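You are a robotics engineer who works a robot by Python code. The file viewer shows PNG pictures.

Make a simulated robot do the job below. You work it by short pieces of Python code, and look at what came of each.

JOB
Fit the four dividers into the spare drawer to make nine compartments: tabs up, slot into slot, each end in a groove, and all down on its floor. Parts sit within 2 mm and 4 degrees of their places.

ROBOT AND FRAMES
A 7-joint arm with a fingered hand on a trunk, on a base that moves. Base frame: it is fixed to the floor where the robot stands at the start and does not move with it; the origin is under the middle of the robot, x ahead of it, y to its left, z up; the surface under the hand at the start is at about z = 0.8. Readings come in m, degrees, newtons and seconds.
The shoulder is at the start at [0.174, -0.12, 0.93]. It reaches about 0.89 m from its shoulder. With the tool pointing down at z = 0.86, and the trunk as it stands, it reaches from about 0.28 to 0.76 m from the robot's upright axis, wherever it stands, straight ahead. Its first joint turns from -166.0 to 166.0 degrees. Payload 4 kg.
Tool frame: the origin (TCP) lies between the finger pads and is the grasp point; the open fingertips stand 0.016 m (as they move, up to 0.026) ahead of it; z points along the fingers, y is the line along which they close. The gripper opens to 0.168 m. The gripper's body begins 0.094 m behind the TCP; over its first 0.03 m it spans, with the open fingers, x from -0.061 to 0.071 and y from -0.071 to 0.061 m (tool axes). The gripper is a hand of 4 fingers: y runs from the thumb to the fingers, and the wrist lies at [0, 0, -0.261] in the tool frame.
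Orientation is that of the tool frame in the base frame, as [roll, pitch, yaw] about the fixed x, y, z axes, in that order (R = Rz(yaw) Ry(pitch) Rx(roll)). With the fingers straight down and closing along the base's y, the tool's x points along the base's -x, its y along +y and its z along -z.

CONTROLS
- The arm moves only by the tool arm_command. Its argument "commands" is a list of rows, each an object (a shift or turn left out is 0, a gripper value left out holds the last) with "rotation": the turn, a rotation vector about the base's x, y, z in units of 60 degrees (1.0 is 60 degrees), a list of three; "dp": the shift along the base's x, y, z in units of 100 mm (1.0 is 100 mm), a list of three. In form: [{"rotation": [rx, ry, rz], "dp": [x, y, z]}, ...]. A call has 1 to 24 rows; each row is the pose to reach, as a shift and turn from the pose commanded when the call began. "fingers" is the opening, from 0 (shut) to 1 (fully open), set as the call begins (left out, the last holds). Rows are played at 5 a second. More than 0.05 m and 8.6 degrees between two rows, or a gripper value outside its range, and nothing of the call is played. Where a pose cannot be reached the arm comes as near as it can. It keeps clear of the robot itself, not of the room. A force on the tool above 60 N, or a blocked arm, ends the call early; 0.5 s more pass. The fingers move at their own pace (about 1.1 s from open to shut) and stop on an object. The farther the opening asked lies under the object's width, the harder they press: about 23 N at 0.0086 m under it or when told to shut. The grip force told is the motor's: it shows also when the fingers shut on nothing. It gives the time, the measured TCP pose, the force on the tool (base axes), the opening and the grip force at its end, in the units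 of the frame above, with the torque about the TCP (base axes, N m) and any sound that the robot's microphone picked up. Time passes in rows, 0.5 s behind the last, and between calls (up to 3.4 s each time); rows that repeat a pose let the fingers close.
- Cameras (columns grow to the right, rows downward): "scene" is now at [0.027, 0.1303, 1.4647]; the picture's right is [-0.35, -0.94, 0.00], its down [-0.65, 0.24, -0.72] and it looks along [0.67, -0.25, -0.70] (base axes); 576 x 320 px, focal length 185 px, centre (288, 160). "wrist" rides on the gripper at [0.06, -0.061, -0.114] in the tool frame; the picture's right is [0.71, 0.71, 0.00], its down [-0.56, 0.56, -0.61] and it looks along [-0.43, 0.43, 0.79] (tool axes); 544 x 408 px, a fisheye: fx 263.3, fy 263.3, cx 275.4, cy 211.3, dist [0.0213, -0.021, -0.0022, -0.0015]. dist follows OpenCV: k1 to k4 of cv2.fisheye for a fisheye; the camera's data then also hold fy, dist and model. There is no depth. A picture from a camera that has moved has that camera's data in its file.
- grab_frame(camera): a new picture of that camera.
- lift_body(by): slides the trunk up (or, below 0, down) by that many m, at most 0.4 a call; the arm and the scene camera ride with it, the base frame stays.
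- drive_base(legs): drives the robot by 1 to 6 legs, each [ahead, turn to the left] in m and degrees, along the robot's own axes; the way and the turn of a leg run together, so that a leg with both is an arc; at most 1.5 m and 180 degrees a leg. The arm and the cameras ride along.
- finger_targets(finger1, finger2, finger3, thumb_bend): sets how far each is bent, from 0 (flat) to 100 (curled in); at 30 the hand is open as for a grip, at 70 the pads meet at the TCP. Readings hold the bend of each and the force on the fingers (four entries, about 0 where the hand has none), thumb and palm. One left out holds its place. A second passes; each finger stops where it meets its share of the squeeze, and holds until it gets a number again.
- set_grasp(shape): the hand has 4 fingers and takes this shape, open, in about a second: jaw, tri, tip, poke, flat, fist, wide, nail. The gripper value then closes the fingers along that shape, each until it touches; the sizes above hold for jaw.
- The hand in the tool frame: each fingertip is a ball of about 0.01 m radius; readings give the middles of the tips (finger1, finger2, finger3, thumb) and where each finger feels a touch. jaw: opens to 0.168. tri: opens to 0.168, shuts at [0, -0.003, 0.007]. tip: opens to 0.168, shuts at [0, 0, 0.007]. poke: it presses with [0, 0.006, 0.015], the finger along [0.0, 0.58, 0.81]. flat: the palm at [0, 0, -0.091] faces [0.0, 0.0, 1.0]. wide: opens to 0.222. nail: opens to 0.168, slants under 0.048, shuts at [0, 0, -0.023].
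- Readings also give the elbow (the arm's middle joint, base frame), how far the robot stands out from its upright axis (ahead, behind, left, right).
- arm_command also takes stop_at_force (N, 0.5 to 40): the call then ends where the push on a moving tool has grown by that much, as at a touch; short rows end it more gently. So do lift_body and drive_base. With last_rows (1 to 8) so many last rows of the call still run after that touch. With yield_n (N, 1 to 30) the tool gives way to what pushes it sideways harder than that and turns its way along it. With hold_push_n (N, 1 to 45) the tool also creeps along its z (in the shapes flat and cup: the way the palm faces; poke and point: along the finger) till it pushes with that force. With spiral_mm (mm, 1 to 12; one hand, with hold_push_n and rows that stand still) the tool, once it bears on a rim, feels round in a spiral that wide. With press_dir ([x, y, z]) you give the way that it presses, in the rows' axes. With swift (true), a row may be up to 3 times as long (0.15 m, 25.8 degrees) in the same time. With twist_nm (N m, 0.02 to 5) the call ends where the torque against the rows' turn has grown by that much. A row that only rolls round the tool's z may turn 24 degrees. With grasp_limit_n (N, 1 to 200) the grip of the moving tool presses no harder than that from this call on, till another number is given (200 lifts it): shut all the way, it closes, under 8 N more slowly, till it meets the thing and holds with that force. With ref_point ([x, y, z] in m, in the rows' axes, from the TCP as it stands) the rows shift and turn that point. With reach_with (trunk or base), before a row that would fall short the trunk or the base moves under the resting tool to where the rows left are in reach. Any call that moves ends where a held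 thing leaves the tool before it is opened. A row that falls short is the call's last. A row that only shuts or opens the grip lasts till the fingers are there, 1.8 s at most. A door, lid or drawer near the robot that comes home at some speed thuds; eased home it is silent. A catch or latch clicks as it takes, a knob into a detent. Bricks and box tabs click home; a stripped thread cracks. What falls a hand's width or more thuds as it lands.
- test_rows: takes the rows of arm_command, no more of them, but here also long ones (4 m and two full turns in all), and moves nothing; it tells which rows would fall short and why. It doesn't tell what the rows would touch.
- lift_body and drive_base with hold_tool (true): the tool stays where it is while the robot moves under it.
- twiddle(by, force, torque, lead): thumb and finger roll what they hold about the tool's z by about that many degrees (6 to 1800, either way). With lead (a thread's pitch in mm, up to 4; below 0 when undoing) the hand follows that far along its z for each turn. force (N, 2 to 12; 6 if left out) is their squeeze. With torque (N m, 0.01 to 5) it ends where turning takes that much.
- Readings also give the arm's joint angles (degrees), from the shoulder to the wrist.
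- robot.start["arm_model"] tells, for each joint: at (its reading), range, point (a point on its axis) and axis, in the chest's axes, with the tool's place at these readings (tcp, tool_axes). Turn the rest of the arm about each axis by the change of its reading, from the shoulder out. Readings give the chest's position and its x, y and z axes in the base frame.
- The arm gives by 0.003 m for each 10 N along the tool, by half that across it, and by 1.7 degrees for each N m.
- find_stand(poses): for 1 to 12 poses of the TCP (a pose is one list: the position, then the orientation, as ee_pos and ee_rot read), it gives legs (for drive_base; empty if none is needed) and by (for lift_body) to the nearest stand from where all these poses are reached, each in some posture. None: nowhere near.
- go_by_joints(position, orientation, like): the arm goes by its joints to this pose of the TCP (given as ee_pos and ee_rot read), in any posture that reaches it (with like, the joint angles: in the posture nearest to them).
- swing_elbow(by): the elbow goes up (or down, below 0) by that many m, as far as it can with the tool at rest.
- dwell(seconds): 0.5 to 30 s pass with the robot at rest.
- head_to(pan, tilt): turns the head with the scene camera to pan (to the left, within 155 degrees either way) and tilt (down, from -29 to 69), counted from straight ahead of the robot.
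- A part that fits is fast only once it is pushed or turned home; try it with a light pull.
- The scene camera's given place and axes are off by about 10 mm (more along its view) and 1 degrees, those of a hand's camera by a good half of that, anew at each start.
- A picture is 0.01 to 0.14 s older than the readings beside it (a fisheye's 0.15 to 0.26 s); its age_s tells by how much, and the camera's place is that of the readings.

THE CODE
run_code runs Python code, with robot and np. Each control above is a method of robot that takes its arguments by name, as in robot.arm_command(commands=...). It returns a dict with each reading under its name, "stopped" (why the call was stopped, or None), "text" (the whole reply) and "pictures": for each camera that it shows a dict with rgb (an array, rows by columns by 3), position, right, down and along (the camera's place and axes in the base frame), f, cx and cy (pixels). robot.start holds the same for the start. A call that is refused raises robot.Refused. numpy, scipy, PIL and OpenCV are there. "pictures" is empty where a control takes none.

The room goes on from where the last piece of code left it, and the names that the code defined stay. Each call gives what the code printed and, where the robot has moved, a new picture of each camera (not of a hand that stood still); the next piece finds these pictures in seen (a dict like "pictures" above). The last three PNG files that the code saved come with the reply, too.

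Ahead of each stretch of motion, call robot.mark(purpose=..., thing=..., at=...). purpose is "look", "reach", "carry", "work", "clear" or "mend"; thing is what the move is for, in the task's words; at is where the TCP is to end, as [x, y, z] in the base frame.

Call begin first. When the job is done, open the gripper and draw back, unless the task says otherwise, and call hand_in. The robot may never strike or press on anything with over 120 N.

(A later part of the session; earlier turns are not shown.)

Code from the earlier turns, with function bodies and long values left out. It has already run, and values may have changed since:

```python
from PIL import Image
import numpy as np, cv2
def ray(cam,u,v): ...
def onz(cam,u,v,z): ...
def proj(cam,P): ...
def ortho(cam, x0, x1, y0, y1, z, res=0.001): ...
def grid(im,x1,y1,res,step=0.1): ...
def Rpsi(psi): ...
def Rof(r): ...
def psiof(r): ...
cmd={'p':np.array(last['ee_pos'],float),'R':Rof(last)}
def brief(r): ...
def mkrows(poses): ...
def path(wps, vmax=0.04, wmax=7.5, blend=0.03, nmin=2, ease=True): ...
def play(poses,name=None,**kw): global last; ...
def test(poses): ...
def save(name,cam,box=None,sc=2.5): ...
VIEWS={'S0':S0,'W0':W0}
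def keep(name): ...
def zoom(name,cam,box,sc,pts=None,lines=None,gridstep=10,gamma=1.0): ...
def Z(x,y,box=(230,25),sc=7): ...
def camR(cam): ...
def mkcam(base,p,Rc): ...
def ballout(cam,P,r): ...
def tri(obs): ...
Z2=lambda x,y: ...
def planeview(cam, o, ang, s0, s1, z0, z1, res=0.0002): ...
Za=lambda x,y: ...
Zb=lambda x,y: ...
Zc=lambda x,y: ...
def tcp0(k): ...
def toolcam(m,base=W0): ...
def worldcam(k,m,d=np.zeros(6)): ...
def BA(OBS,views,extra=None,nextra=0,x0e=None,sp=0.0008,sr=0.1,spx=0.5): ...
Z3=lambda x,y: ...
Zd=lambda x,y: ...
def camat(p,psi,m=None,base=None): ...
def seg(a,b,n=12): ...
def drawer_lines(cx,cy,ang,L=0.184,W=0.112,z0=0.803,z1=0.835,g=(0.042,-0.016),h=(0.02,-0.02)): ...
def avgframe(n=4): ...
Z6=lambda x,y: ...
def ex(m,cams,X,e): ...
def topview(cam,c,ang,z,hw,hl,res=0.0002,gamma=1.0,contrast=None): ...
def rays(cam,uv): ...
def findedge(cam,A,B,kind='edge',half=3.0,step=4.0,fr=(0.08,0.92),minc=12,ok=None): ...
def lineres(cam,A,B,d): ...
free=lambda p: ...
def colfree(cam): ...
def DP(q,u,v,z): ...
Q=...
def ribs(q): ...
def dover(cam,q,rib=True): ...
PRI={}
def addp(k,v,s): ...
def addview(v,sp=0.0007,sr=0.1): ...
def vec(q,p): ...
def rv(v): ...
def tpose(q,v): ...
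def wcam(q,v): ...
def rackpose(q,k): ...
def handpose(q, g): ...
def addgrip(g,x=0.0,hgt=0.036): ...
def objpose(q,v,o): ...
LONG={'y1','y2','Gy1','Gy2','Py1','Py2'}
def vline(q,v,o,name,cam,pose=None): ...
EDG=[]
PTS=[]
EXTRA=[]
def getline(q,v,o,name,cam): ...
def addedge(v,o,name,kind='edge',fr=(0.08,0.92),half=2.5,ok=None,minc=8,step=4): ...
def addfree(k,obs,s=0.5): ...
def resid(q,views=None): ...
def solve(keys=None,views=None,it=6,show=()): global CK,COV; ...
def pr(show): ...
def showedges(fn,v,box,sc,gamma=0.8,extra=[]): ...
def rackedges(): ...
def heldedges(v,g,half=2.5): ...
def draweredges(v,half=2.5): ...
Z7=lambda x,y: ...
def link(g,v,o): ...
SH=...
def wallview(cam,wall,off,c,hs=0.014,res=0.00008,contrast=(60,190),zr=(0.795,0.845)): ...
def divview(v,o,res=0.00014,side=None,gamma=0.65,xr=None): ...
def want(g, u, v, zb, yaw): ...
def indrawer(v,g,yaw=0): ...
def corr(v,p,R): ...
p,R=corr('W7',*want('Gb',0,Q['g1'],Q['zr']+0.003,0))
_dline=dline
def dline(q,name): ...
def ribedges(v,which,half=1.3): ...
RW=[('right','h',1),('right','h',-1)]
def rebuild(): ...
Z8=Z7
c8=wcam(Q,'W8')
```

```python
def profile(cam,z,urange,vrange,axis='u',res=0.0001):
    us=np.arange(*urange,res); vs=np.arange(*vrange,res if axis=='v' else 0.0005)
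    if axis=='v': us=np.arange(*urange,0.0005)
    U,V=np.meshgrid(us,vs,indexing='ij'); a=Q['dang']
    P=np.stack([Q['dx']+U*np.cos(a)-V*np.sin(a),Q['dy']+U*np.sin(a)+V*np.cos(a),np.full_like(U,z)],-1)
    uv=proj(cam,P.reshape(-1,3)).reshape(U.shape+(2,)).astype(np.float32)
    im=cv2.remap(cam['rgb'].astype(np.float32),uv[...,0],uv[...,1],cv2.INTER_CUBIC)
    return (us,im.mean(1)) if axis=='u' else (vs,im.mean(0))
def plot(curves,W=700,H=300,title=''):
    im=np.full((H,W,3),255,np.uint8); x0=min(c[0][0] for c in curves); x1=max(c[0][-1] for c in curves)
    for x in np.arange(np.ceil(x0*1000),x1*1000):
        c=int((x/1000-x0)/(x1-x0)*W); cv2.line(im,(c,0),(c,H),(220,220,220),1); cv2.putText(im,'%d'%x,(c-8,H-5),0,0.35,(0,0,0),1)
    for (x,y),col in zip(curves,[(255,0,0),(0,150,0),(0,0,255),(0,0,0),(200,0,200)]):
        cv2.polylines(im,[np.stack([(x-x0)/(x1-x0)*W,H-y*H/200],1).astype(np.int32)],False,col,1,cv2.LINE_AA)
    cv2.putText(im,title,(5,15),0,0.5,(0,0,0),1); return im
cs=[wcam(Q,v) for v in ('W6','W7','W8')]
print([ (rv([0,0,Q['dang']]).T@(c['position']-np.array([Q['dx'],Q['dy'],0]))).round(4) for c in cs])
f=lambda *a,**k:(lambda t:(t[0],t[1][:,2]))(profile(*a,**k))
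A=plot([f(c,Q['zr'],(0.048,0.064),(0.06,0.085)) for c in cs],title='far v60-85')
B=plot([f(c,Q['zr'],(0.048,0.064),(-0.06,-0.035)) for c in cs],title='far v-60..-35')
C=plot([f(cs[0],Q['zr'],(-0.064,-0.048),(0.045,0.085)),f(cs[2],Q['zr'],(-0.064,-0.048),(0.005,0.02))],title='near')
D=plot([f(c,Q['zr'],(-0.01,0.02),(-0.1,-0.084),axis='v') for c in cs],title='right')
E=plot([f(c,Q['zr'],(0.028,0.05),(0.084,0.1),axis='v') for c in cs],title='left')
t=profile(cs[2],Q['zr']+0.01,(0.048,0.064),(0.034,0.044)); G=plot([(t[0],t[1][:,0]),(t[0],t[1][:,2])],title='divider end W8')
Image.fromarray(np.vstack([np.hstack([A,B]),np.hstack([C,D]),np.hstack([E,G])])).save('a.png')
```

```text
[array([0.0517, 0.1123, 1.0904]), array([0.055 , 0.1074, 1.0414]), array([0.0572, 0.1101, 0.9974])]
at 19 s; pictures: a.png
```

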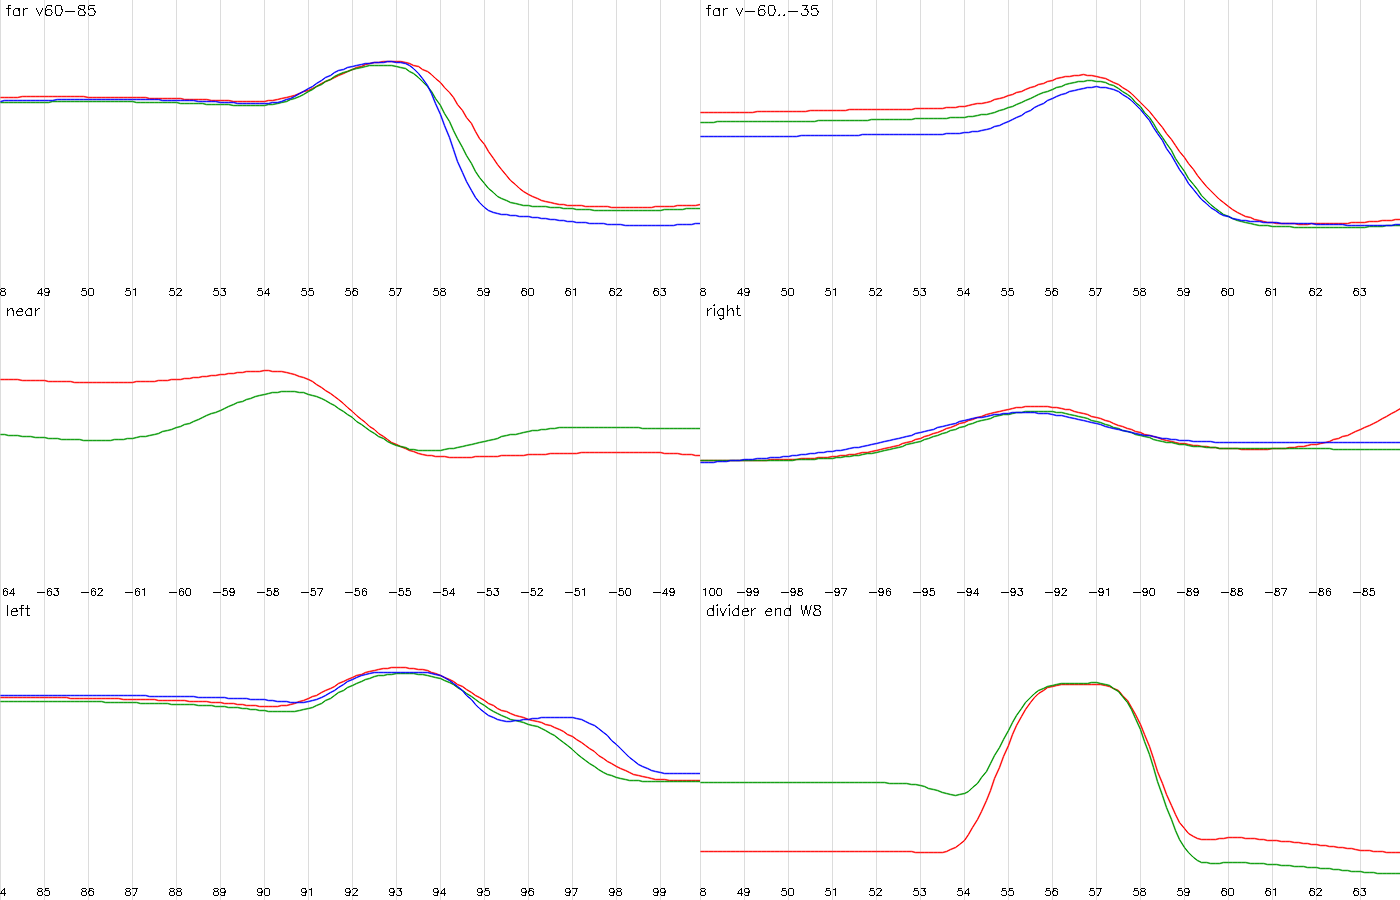

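```python
PRI['wt']=(0.003,0.0002); Q['wt']=0.003; Q['hw']=0.0556; Q['dx']-=0.0004; PRI['cl']=(0.0006,0.0004)
def draweredges(v,half=2.0):
    ok=colfree(VIEWS[v])
    return [addedge(v,'D',n,k,fr=(0.03,0.97),half=h_,ok=ok,minc=mc,step=5) for n,k,mc,h_ in (('farin','edge',5,min(half,1.5)),('farout','edge',8,half),('right','ridge',6,half),('nearin','edge',6,min(half,1.5)),('leftin','edge',5,min(half,1.5)),('rightfl','edge',4,half),('nearfl','edge',5,half))]
def rebuild():
    EDG.clear(); rackedges()
    for v in ('W5','W6','W7','W8'): heldedges(v,'Gb',2)
    for v in ('W6','W7','W8'): print(draweredges(v),ribedges(v,RW))
    ribedges('W6',[('near','g1',1)])
rebuild(); solve(show=SH+['cl','g1','h','rp','rb'],it=4)
d,w=indrawer('W8','Gb'); c8=wcam(Q,'W8')
Image.fromarray(np.vstack([topview(c,(Q['dx'],Q['dy']),np.degrees(Q['dang']),z,(0.046,0.062),(-0.04,0.065),0.00007,contrast=(60,190)) for c in (wcam(Q,'W7'),c8) for z in (Q['zf']+0.028,)])).save('b.png')
```

```text
[23, 22, 13, 7, 19, 11, 9] [1, 1, 2, 2]
[29, 30, 15, 1, 23, 14, 6] [1, 1, 2, 2]
[27, 29, 11, 10, 23, 14, 1] [3, 3, 3, 3]
rms 0.518 n 1040 prior chi2 16.5
m0=-0.85(1.56)  m1=-1.89(0.70)  m2=-0.57(1.95)  m3=0.07(0.14)  m4=-0.27(0.15)  m5=-0.00(0.17)  dx=620.20(1.43)  dy=-302.98(0.83)  dang=4.14(0.18)  hw=55.82(0.34)  hl=91.45(0.48)  wt=3.11(0.11)  zr=840.63(1.88)  zf=801.99(1.95)  Ls=55.06(0.30)  Ll=90.62(0.45)  H=29.95(0.44)  T=2.78(0.13)  zb=803.93(1.94)  Gb_0=1.02(1.39)  Gb_1=0.11(0.46)  Gb_2=36.70(1.89)  Gb_3=1.72(0.34)  Gb_4=-0.17(0.32)  Gb_5=0.30(0.22)  cl=0.75(0.33)  g1=42.19(0.25)  h=20.21(0.13)  rp=2.63(0.08)  rb=0.26(0.15)
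W8 Gb in drawer u,v,z mm [ 0.18 42.65 40.41] rot about u,v,z deg [-0.16  0.1  -0.38]
at 19 s; pictures: b.png
```

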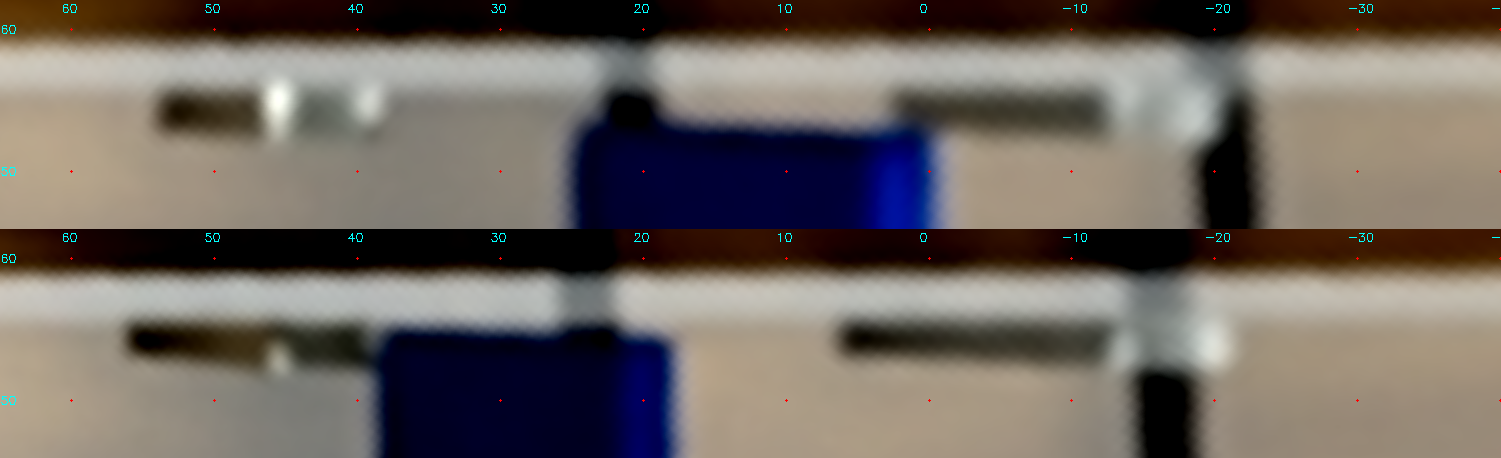

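```python
p,R=corr('W8',*want('Gb',0,0.0423,Q['zf']+0.023,0)); print(p,cmd['p'])
p0=cmd['p'].copy()
ps=[(np.r_[p0[:2]+(p[:2]-p0[:2])*min(1,f*3),p0[2]+(p[2]-p0[2])*f],R) for f in (0.15,0.35,0.55,0.75,0.9,1.0)]
r=play(ps,'A10',stop_at_force=3)
print(r.get('touch'))
keep('9'); VIEWS['W9']=avgframe(6); addview('W9')
zoom('w.png',VIEWS['W9'],(170,25,450,285),5.3,gamma=0.9);
```

```text
[ 0.6163723  -0.26177858  0.86727953] [ 0.61659001 -0.26127924  0.88469149]
t 20.7 stop None pos [0.6168, -0.2617, 0.8678] psi -85.50 zax [ 0.0042 -0.0312 -0.9995] F [-0.2, -0.6, 0.0] M [-0.02, 0.02, 0.0] gap 0.0 ff 22.7 q [21.6, 3.4, 31.6, 82.7, 3.6, 64.6, 57.1]
[None, [-0.0003, 0.0012, 0.0064], None, [-0.0004, -0.001, 0.0054]]
at 21 s; pictures: scene, wrist, w.png
```

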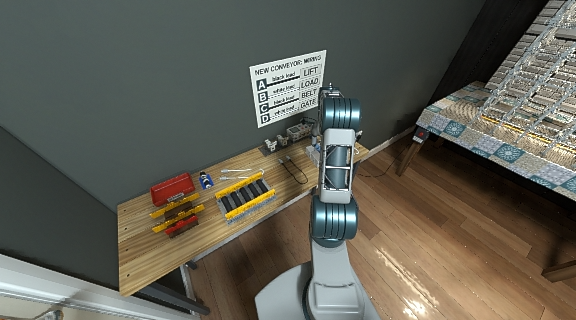

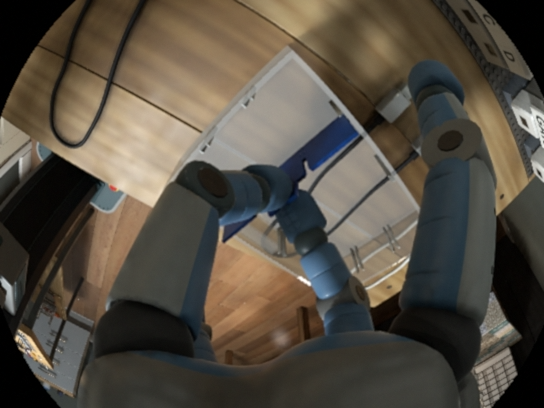

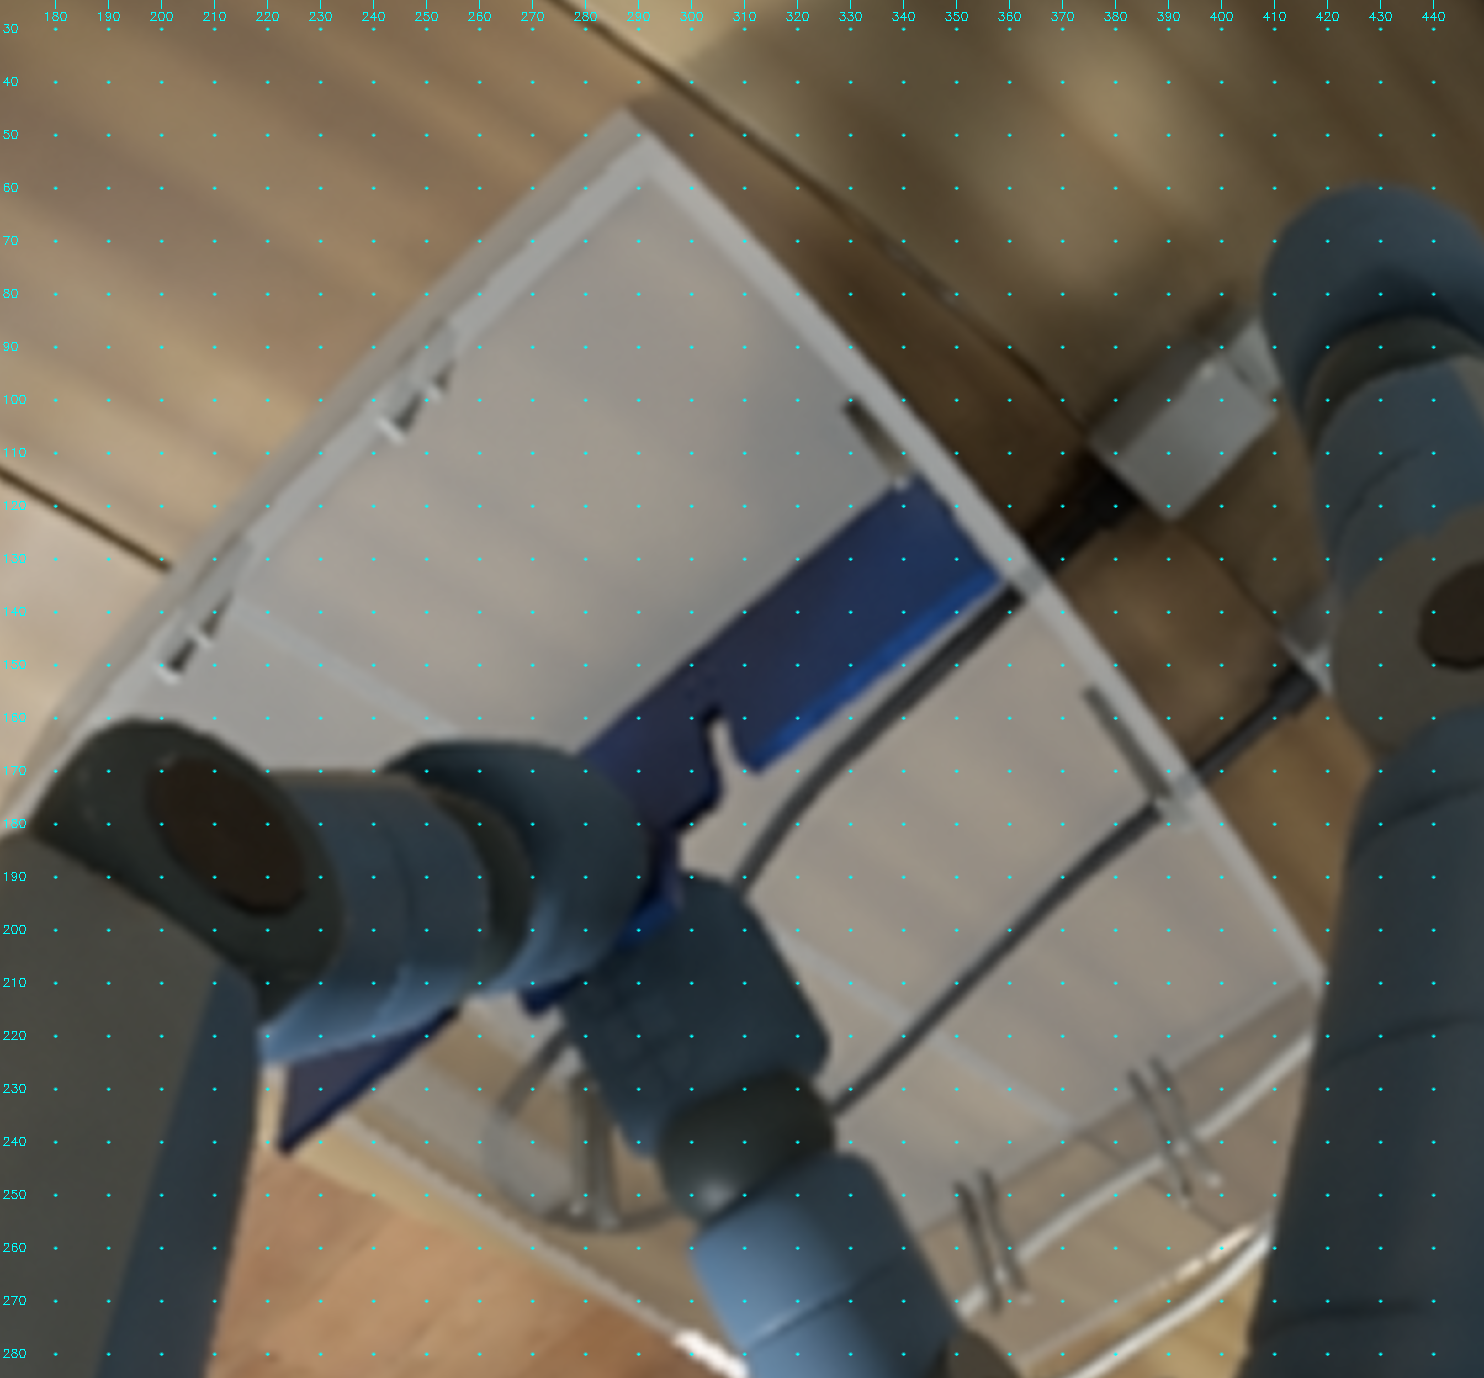

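```python
def copygrip(g,g0,sp=0.0007,sr=1.5):
    for i in range(6): addp('%s_%d'%(g,i),Q['%s_%d'%(g0,i)],1.0)
    EXTRA.append(lambda q:(vec(q,g+'_')-vec(q,g0+'_'))/np.r_[[sp,sp/3,sp],[np.radians(sr)]*3])
def local(v,*gs): return ['%s_%d'%(n,i) for n in (v,)+gs for i in range(6)]
copygrip('Gb2','Gb')
print(draweredges('W9',2.5),ribedges('W9',RW+[('near','g2',1)]),heldedges('W9','Gb2',2))
solve(local('W9','Gb2'),['W9'],show=local('W9','Gb2')); pr(['Gb_%d'%i for i in range(6)])
indrawer('W9','Gb2'); indrawer('W9','Gb')
showedges('a.png','W9',(200,85,420,285),6.5,extra=[proj(wcam(Q,'W9'),l) for l in ribs(Q)]);
```

```text
[23, 23, 8, 14, 23, 11, 3] [3, 1, 3, 3, 0, 0] [8, 7, 10, 5, 5, 3]
rms 0.674 n 169 prior chi2 3.7
W9_0=-0.56(0.09)  W9_1=0.24(0.12)  W9_2=-1.09(0.23)  W9_3=-0.04(0.08)  W9_4=-0.06(0.09)  W9_5=0.01(0.05)  Gb2_0=1.17(0.21)  Gb2_1=-0.02(0.19)  Gb2_2=36.64(0.36)  Gb2_3=1.78(0.27)  Gb2_4=-0.53(0.47)  Gb2_5=0.66(0.22)
Gb_0=1.02(0.00)  Gb_1=0.11(0.00)  Gb_2=36.70(0.00)  Gb_3=1.72(0.00)  Gb_4=-0.17(0.00)  Gb_5=0.30(0.00)
W9 Gb2 in drawer u,v,z mm [ 0.14 41.88 21.93] rot about u,v,z deg [-0.06  0.4  -0.27]
W9 Gb in drawer u,v,z mm [ 0.21 41.7  21.87] rot about u,v,z deg [-0.13  0.05  0.1 ]
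at 21 s; pictures: a.png
```

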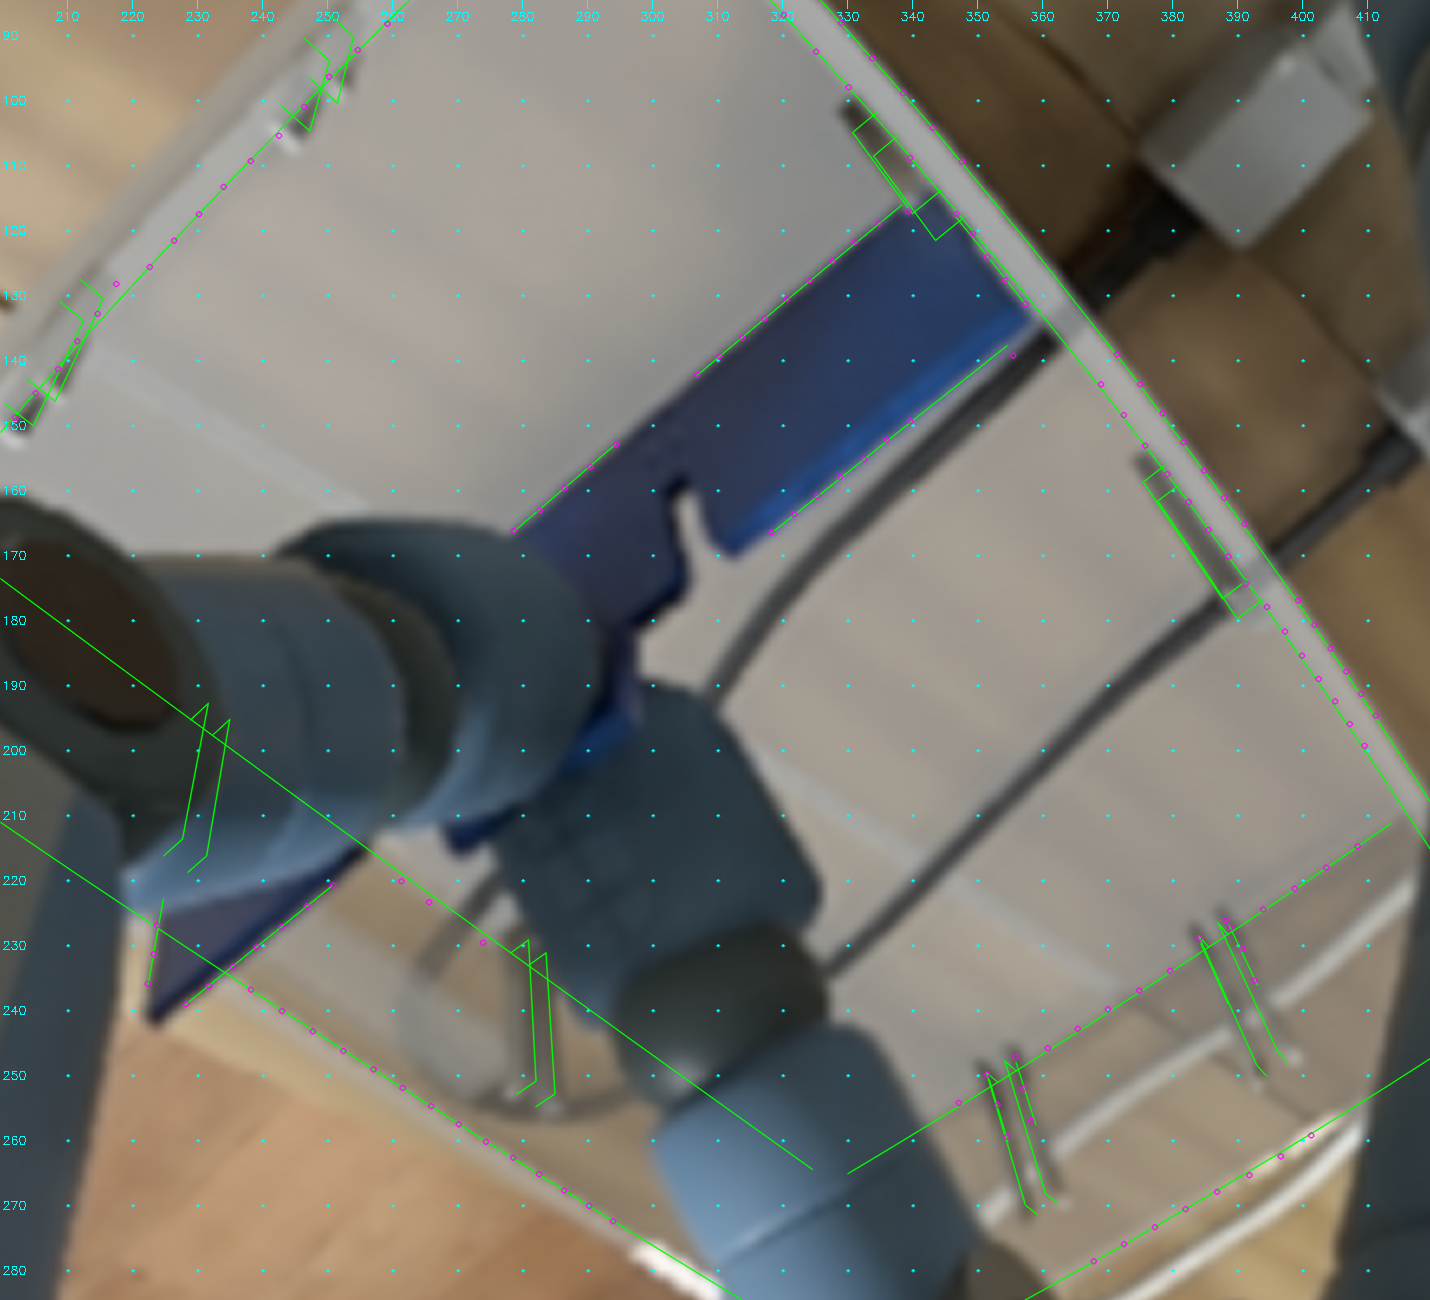

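```python
p,R=corr('W9',*want('Gb',0,0.0422,Q['zf']-0.003,-0.1)); print(p,cmd['p'])
p0=cmd['p'].copy()
ps=[(np.r_[p0[:2]+(p[:2]-p0[:2])*min(1,f*3),p0[2]+(p[2]-p0[2])*f],R) for f in (0.14,0.32,0.5,0.66,0.76,0.83,0.89,0.95,1.0)]
r=play(ps,'A11',stop_at_force=4)
print(r.get('touch'),r['fingertips'])
keep('10'); VIEWS['W10']=avgframe(6); addview('W10')
zoom('w.png',VIEWS['W10'],(170,25,450,305),5,gamma=0.9);
```

```text
[ 0.61609796 -0.26139095  0.84240812] [ 0.6163723  -0.26177858  0.86727953]
t 22.9 stop None pos [0.6157, -0.2617, 0.8438] psi -85.90 zax [ 0.004  -0.0312 -0.9995] F [0.3, 0.8, 0.6] M [0.02, -0.03, -0.05] gap 0.0 ff 23.3 q [21.4, 3.8, 33.6, 84.6, 3.2, 60.8, 58.0]
[None, [0.0002, 0.0015, 0.006], None, [0.0001, -0.0016, 0.0057]] [[0.0972, -0.0002, 0.0044], [-0.0007, 0.0066, 0.0064], [-0.0978, -0.0003, 0.0052], [0.0001, -0.0076, 0.0048]]
at 23 s; pictures: scene, wrist, w.png
```

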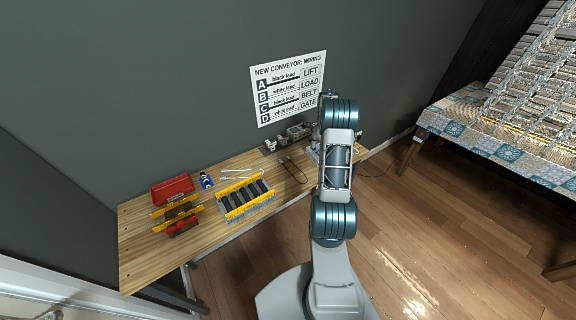

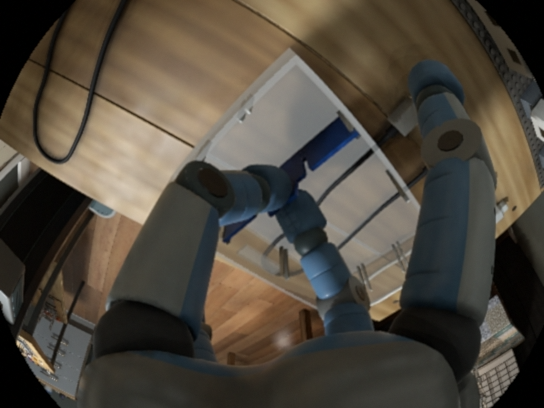

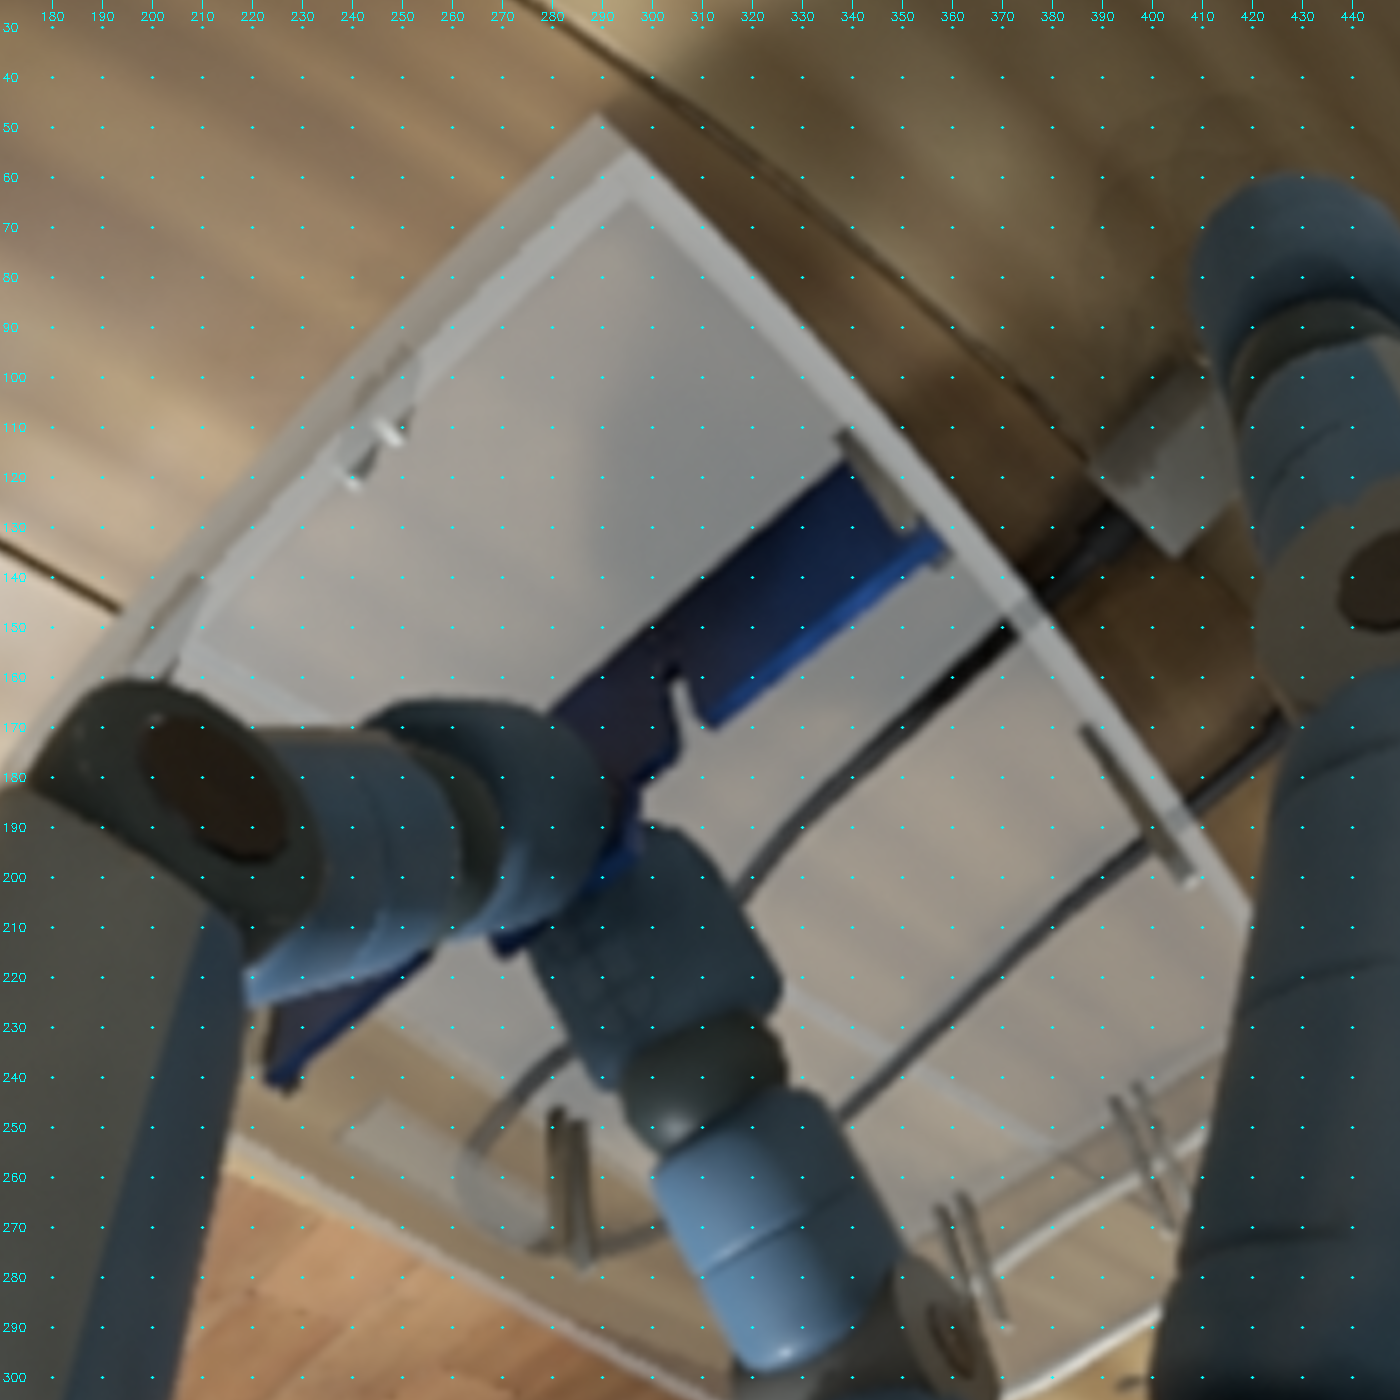

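```python
p0=cmd['p'].copy()
r=play([(p0-[0,0,z],cmd['R']) for z in (0.001,0.002,0.003,0.004)],'A12',stop_at_force=3)
print(r['text'])
keep('11'); VIEWS['W11']=avgframe(6); addview('W11')
copygrip('Gb3','Gb')
for v in ('W10','W11'): print(draweredges(v,3),ribedges(v,RW+[('near','g2',1)]))
def heldin(v,g,half=2): return [addedge(v,g,'top',fr=(0.06,0.26),half=half),addedge(v,g,'top',fr=(0.76,0.92),half=half),addedge(v,g,'bot',fr=(0.06,0.27),half=half),addedge(v,g,'bot',fr=(0.37,0.5),half=half)]
heldin('W11','Gb3')
solve(local('W10')+local('W11','Gb3'),['W10','W11'],show=local('W11','Gb3'))
indrawer('W10','Gb'); indrawer('W11','Gb3');
```

```text
t 24.1 stop stopped in row 3: the force on the tool changed by as much as was asked; the commanded pose now lies on the row's line, as far along as the tool got pos [0.6158, -0.2617, 0.8437] psi -85.90 zax [ 0.004  -0.0312 -0.9995] F [1.1, 0.6, 1.7] M [-0.04, 0.0, 0.01] gap 0.0 ff 22.8 q [21.4, 3.8, 33.6, 84.6, 3.2, 60.8, 57.9]
time_s: 24.1
ee_pos: [0.6158, -0.2617, 0.8437]
ee_rot: [178.2, -0.1, 4.1]
contact_force: [1.1, 0.6, 1.7]
moment: [-0.04, 0.0, 0.01]
finger_gap: 0.0
finger_force: 22.8
shape: tip
bend: [27.0, 71.0, 27.0, 72.0]
finger forces: [0.0, 21.7, 0.1, 0.1, 21.7, 0.1]
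fingertips: [[0.0972, -0.0002, 0.0044], [-0.0007, 0.0066, 0.0064], [-0.0978, -0.0003, 0.0052], [0.0001, -0.0076, 0.0048]]
touch: [-, [-0.0002, 0.0008, 0.0058], -, [-0.0004, -0.0013, 0.0067]]
joint angles: [21.4, 3.8, 33.6, 84.6, 3.2, 60.8, 57.9]
elbow: [0.371, -0.135, 1.2076]
joints allow a turn about the tool's z of: [120.0, -240.0]
trunk travel left (down, up): [-0.494, 0.096]
robot x, y, heading: [0.0005, -0.0019, 0.0]
stands out: [0.726, 0.255, 0.267, 0.32]
chest position: [0.0015, 0.0006, 1.0089]
chest axes: [[1.0, 0.0, 0.0], [0.0, 1.0, 0.0], [0.0, 0.0, 1.0]]
head pan, tilt: [-20.6, 44.0]
stopped in row 3: the force on the tool changed by as much as was asked; the commanded pose now lies on the row's line, as far along as the tool got
[23, 15, 0, 0, 4, 10, 6] [3, 3, 3, 2, 3, 3]
[24, 14, 0, 1, 3, 10, 1] [3, 3, 3, 2, 3, 3]
rms 1.59 n 194 prior chi2 8.3
W11_0=0.23(0.06)  W11_1=0.49(0.13)  W11_2=-0.06(0.36)  W11_3=0.09(0.09)  W11_4=0.04(0.10)  W11_5=-0.07(0.05)  Gb3_0=1.02(0.70)  Gb3_1=0.09(0.20)  Gb3_2=36.82(0.39)  Gb3_3=1.34(0.27)  Gb3_4=-0.13(1.22)  Gb3_5=0.27(0.62)
W10 Gb in drawer u,v,z mm [ 0.14 41.53 -2.03] rot about u,v,z deg [-0.02  0.07 -0.46]
W11 Gb3 in drawer u,v,z mm [ 0.05 41.78 -0.69] rot about u,v,z deg [-0.33  0.12 -0.42]
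at 24 s; pictures: scene, wrist
```

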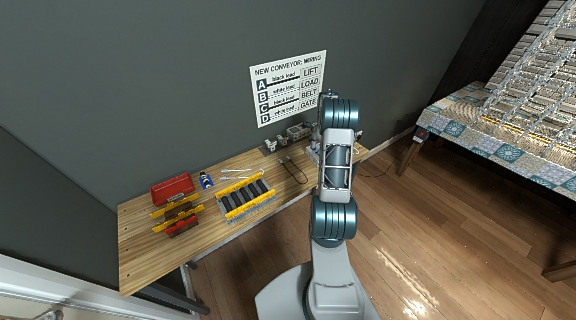

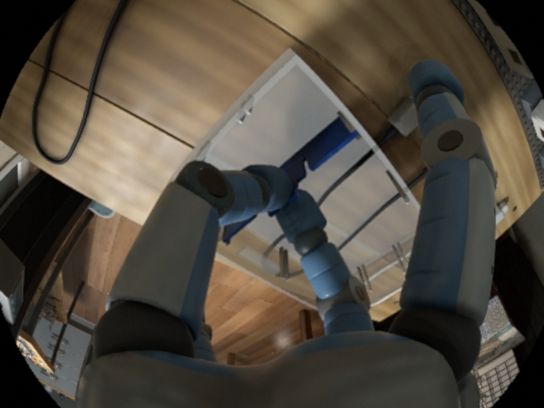

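```python
robot.mark(purpose='clear',thing='blue divider',at=[0.612,-0.245,0.925])
p0=cmd['p'].copy(); R0=cmd['R'].copy()
ps=[(p0,R0),(p0,R0)]+path([(p0+[0,0,0.03],R0),((0.612,-0.245,0.925),-70)],vmax=0.022,blend=0.012)
r=play(ps,'A13',fingers=0.1)
print(r['fingertips'],r['bend'])
keep('12'); VIEWS['W12']=avgframe(6); addview('W12')
zoom('w.png',VIEWS['W12'],(170,25,450,305),5,gamma=0.9);
```

```text
t 26.8 stop None pos [0.6121, -0.2441, 0.9228] psi -69.90 zax [ 0. -0. -1.] F [-0.2, 0.1, -0.8] M [-0.02, 0.0, -0.01] gap 0.0163 ff 0.1 q [22.6, 1.7, 27.2, 78.3, 0.0, 74.5, 45.6]
[[0.1232, 0.0007, -0.0126], [0.0001, 0.0183, 0.0076], [-0.1244, 0.0002, -0.0125], [-0.0001, -0.0182, 0.007]] [4.0, 66.0, 5.0, 66.0]
at 27 s; pictures: scene, wrist, w.png
```

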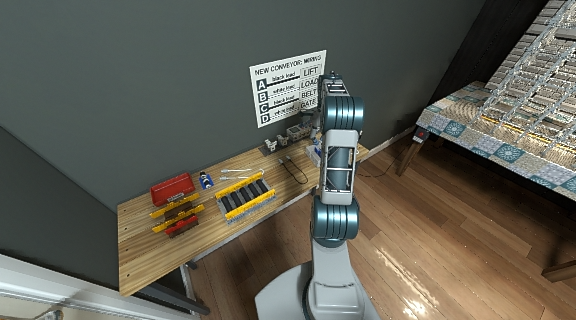

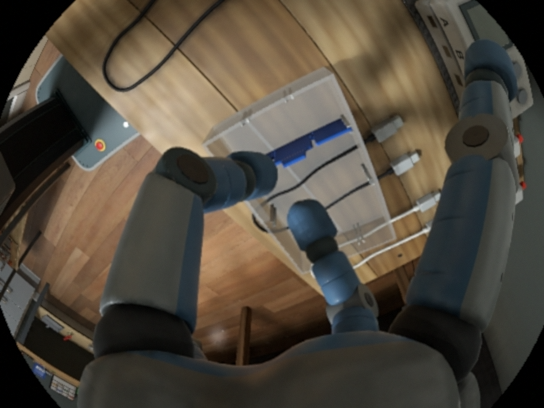

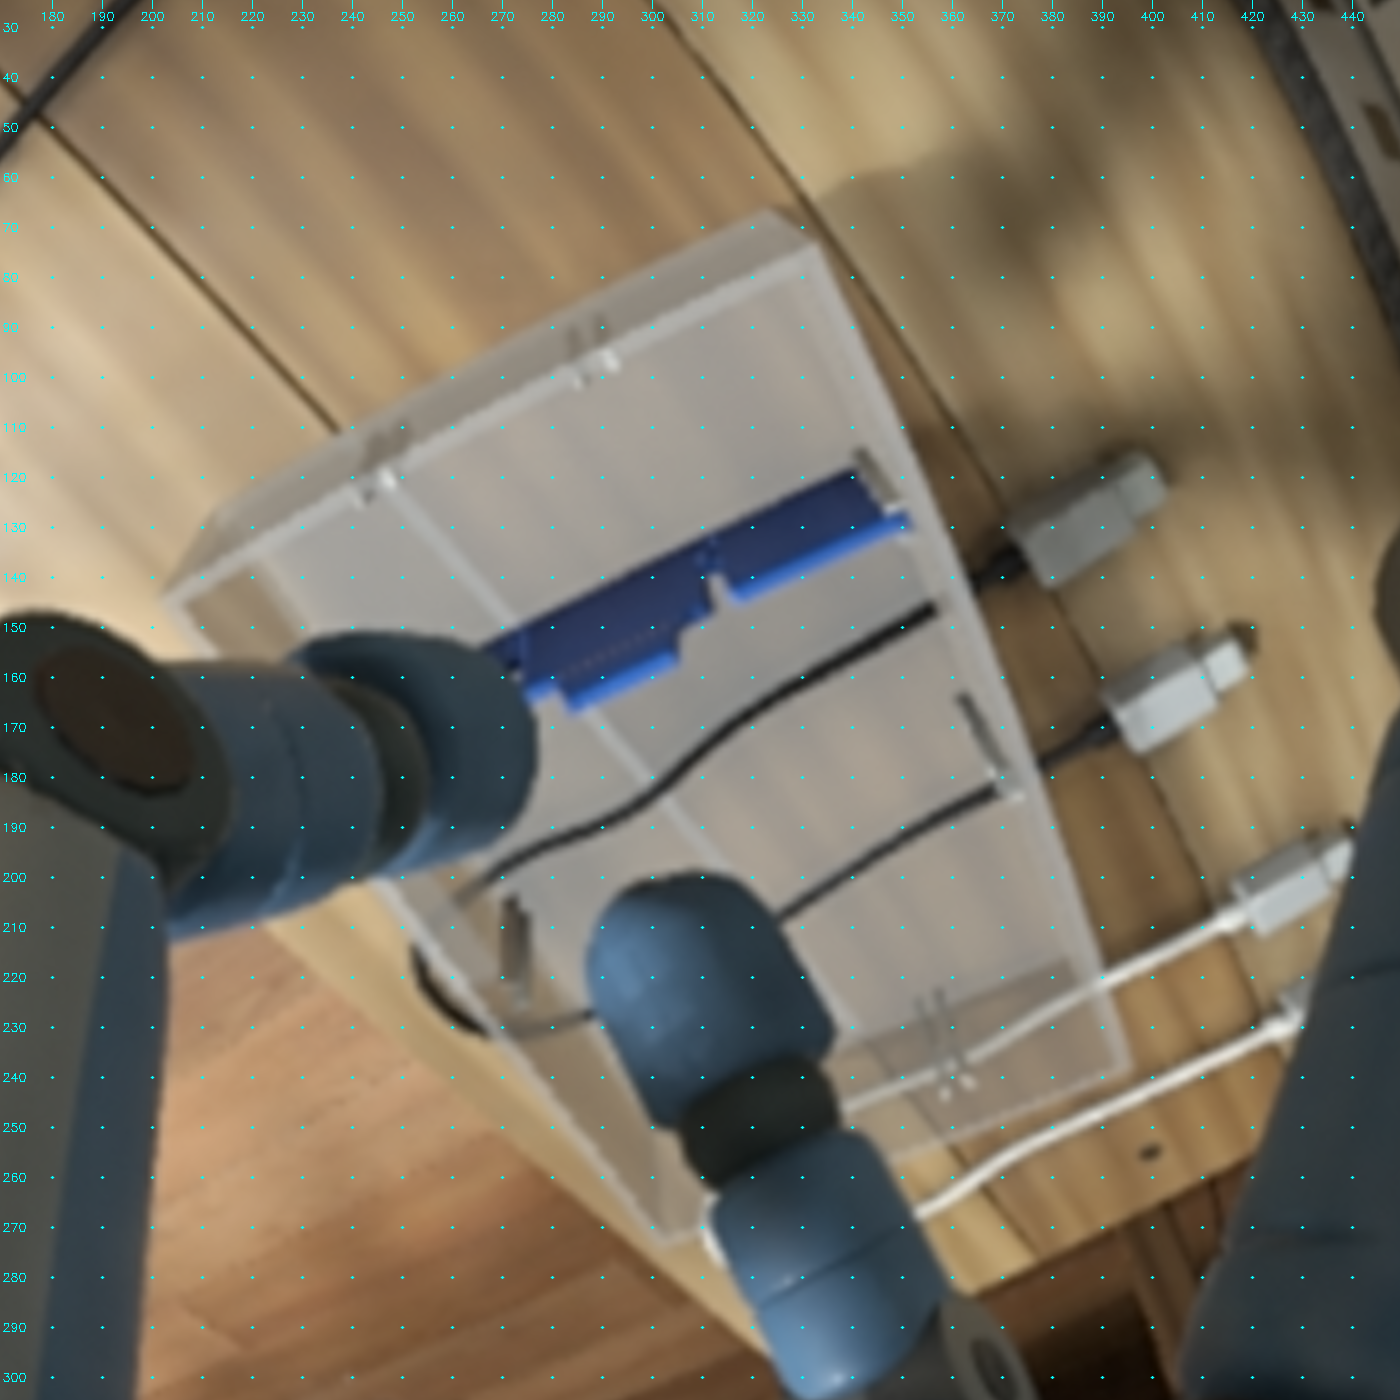

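```python
def tabpos(o,x,h=0.0355):
    p,R=rackpose(Q,o); return p+R@np.array([x,0,h])+[0,0,0.006]
g=tabpos('y2',0.013); print(g,np.degrees(Q['y2a']))
robot.mark(purpose='reach',thing='far long yellow divider',at=g.round(4).tolist())
ps=path([((0.60,-0.12,0.95),-52),((0.562,0.36,0.94),8),((g[0],g[1],0.905),13.0),((g[0],g[1],0.872),13.0)],vmax=0.042,blend=0.035)
print(len(ps))
r=play(ps,'A14',fingers=0.075)
print(r['fingertips'],r['bend'])
keep('13'); VIEWS['W13']=avgframe(4); addview('W13')
```

```text
[0.5555462  0.43183051 0.84542904] 13.05276533569121
20
t 31.4 stop None pos [0.5543, 0.4317, 0.8717] psi 13.00 zax [-5.5e-03  5.0e-04 -1.0e+00] F [0.3, 0.2, -0.2] M [-0.02, 0.02, 0.02] gap 0.0131 ff 0.0 q [-27.5, -17.9, 45.3, 59.1, -0.9, 75.7, 33.2]
[[0.1232, 0.0007, -0.0126], [-0.0005, 0.0162, 0.007], [-0.1244, 0.0002, -0.0125], [0.0001, -0.017, 0.0052]] [5.0, 67.0, 5.0, 67.0]
at 31 s; pictures: scene, wrist
```

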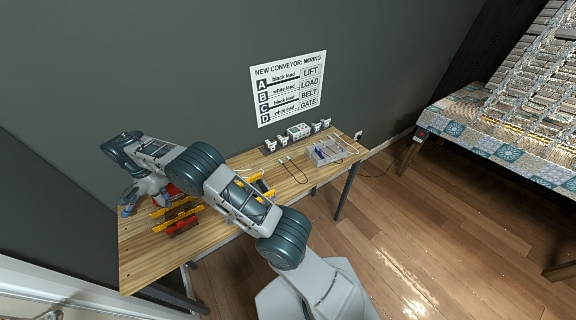

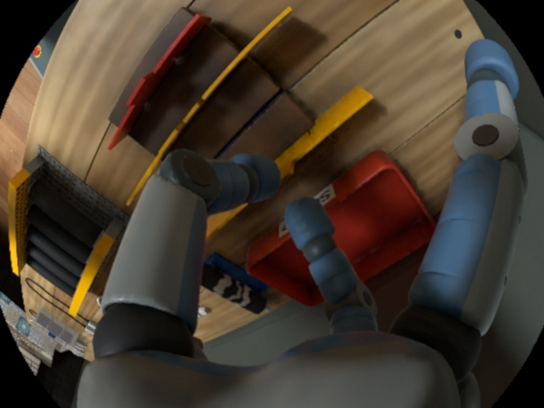

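```python
hm2=np.zeros((408,544),np.uint8)
for poly in ([(60,408),(100,300),(155,168),(172,147),(200,152),(240,149),(268,152),(282,175),(275,195),(245,208),(210,218),(206,260),(200,340),(215,408)],
             [(283,215),(292,196),(315,196),(335,225),(338,250),(378,300),(380,408),(320,408),(322,300),(300,255)],
             [(400,408),(395,320),(440,180),(455,130),(460,55),(490,35),(520,70),(544,200),(544,408)]):
    cv2.fillPoly(hm2,[np.array(poly,np.int32)],1)
hm2=cv2.dilate(hm2,np.ones((5,5),np.uint8))
free2=lambda p: 0<=p[0]<543 and 0<=p[1]<407 and hm2[int(round(p[1])),int(round(p[0]))]==0
def rackview(v,objs,half=3,ok=free2):
    EDG[:]=[e_ for e_ in EDG if e_['v']!=v]; n=[]
    for o in objs:
        c=wcam(Q,v); p,R=rackpose(Q,o); side=abs((R.T@(c['position']-p))[1])
        n+=[addedge(v,o,'top',fr=(0.03,0.24),ok=ok,half=half),addedge(v,o,'top',fr=(0.76,0.97),ok=ok,half=half)]
        if side>0.02: n+=[addedge(v,o,'e+',ok=ok,fr=(0.3,0.85),step=3,half=half),addedge(v,o,'e-',ok=ok,fr=(0.3,0.85),step=3,half=half)]
        if o in LONG and side>0.02: n+=[addedge(v,o,'bot',fr=(0.03,0.18),ok=ok,half=half),addedge(v,o,'bot',fr=(0.82,0.97),ok=ok,half=half)]
    return n
for h_ in (3,2):
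    print(rackview('W13',('red','y1','y2'),h_)); solve(local('W13'),['W13'],show=local('W13'))
print(tpose(Q,'W13')[0],cmd['p'],g)
showedges('a.png','W13',(95,0,395,260),5);
```

```text
[10, 6, 1, 4, 15, 9, 15, 2, 3, 0, 9, 0]
rms 2.657 n 96 prior chi2 9.0
W13_0=0.71(0.11)  W13_1=0.25(0.15)  W13_2=1.70(0.26)  W13_3=0.07(0.09)  W13_4=0.02(0.10)  W13_5=0.12(0.05)
[0, 4, 2, 4, 16, 9, 15, 2, 3, 0, 9, 0]
rms 0.482 n 86 prior chi2 4.1
W13_0=0.97(0.10)  W13_1=0.47(0.13)  W13_2=0.89(0.22)  W13_3=-0.02(0.09)  W13_4=-0.00(0.09)  W13_5=0.01(0.04)
[0.55592063 0.43259652 0.87185964] [0.5555462  0.43183051 0.872     ] [0.5555462  0.43183051 0.84542904]
at 31 s; pictures: a.png
```

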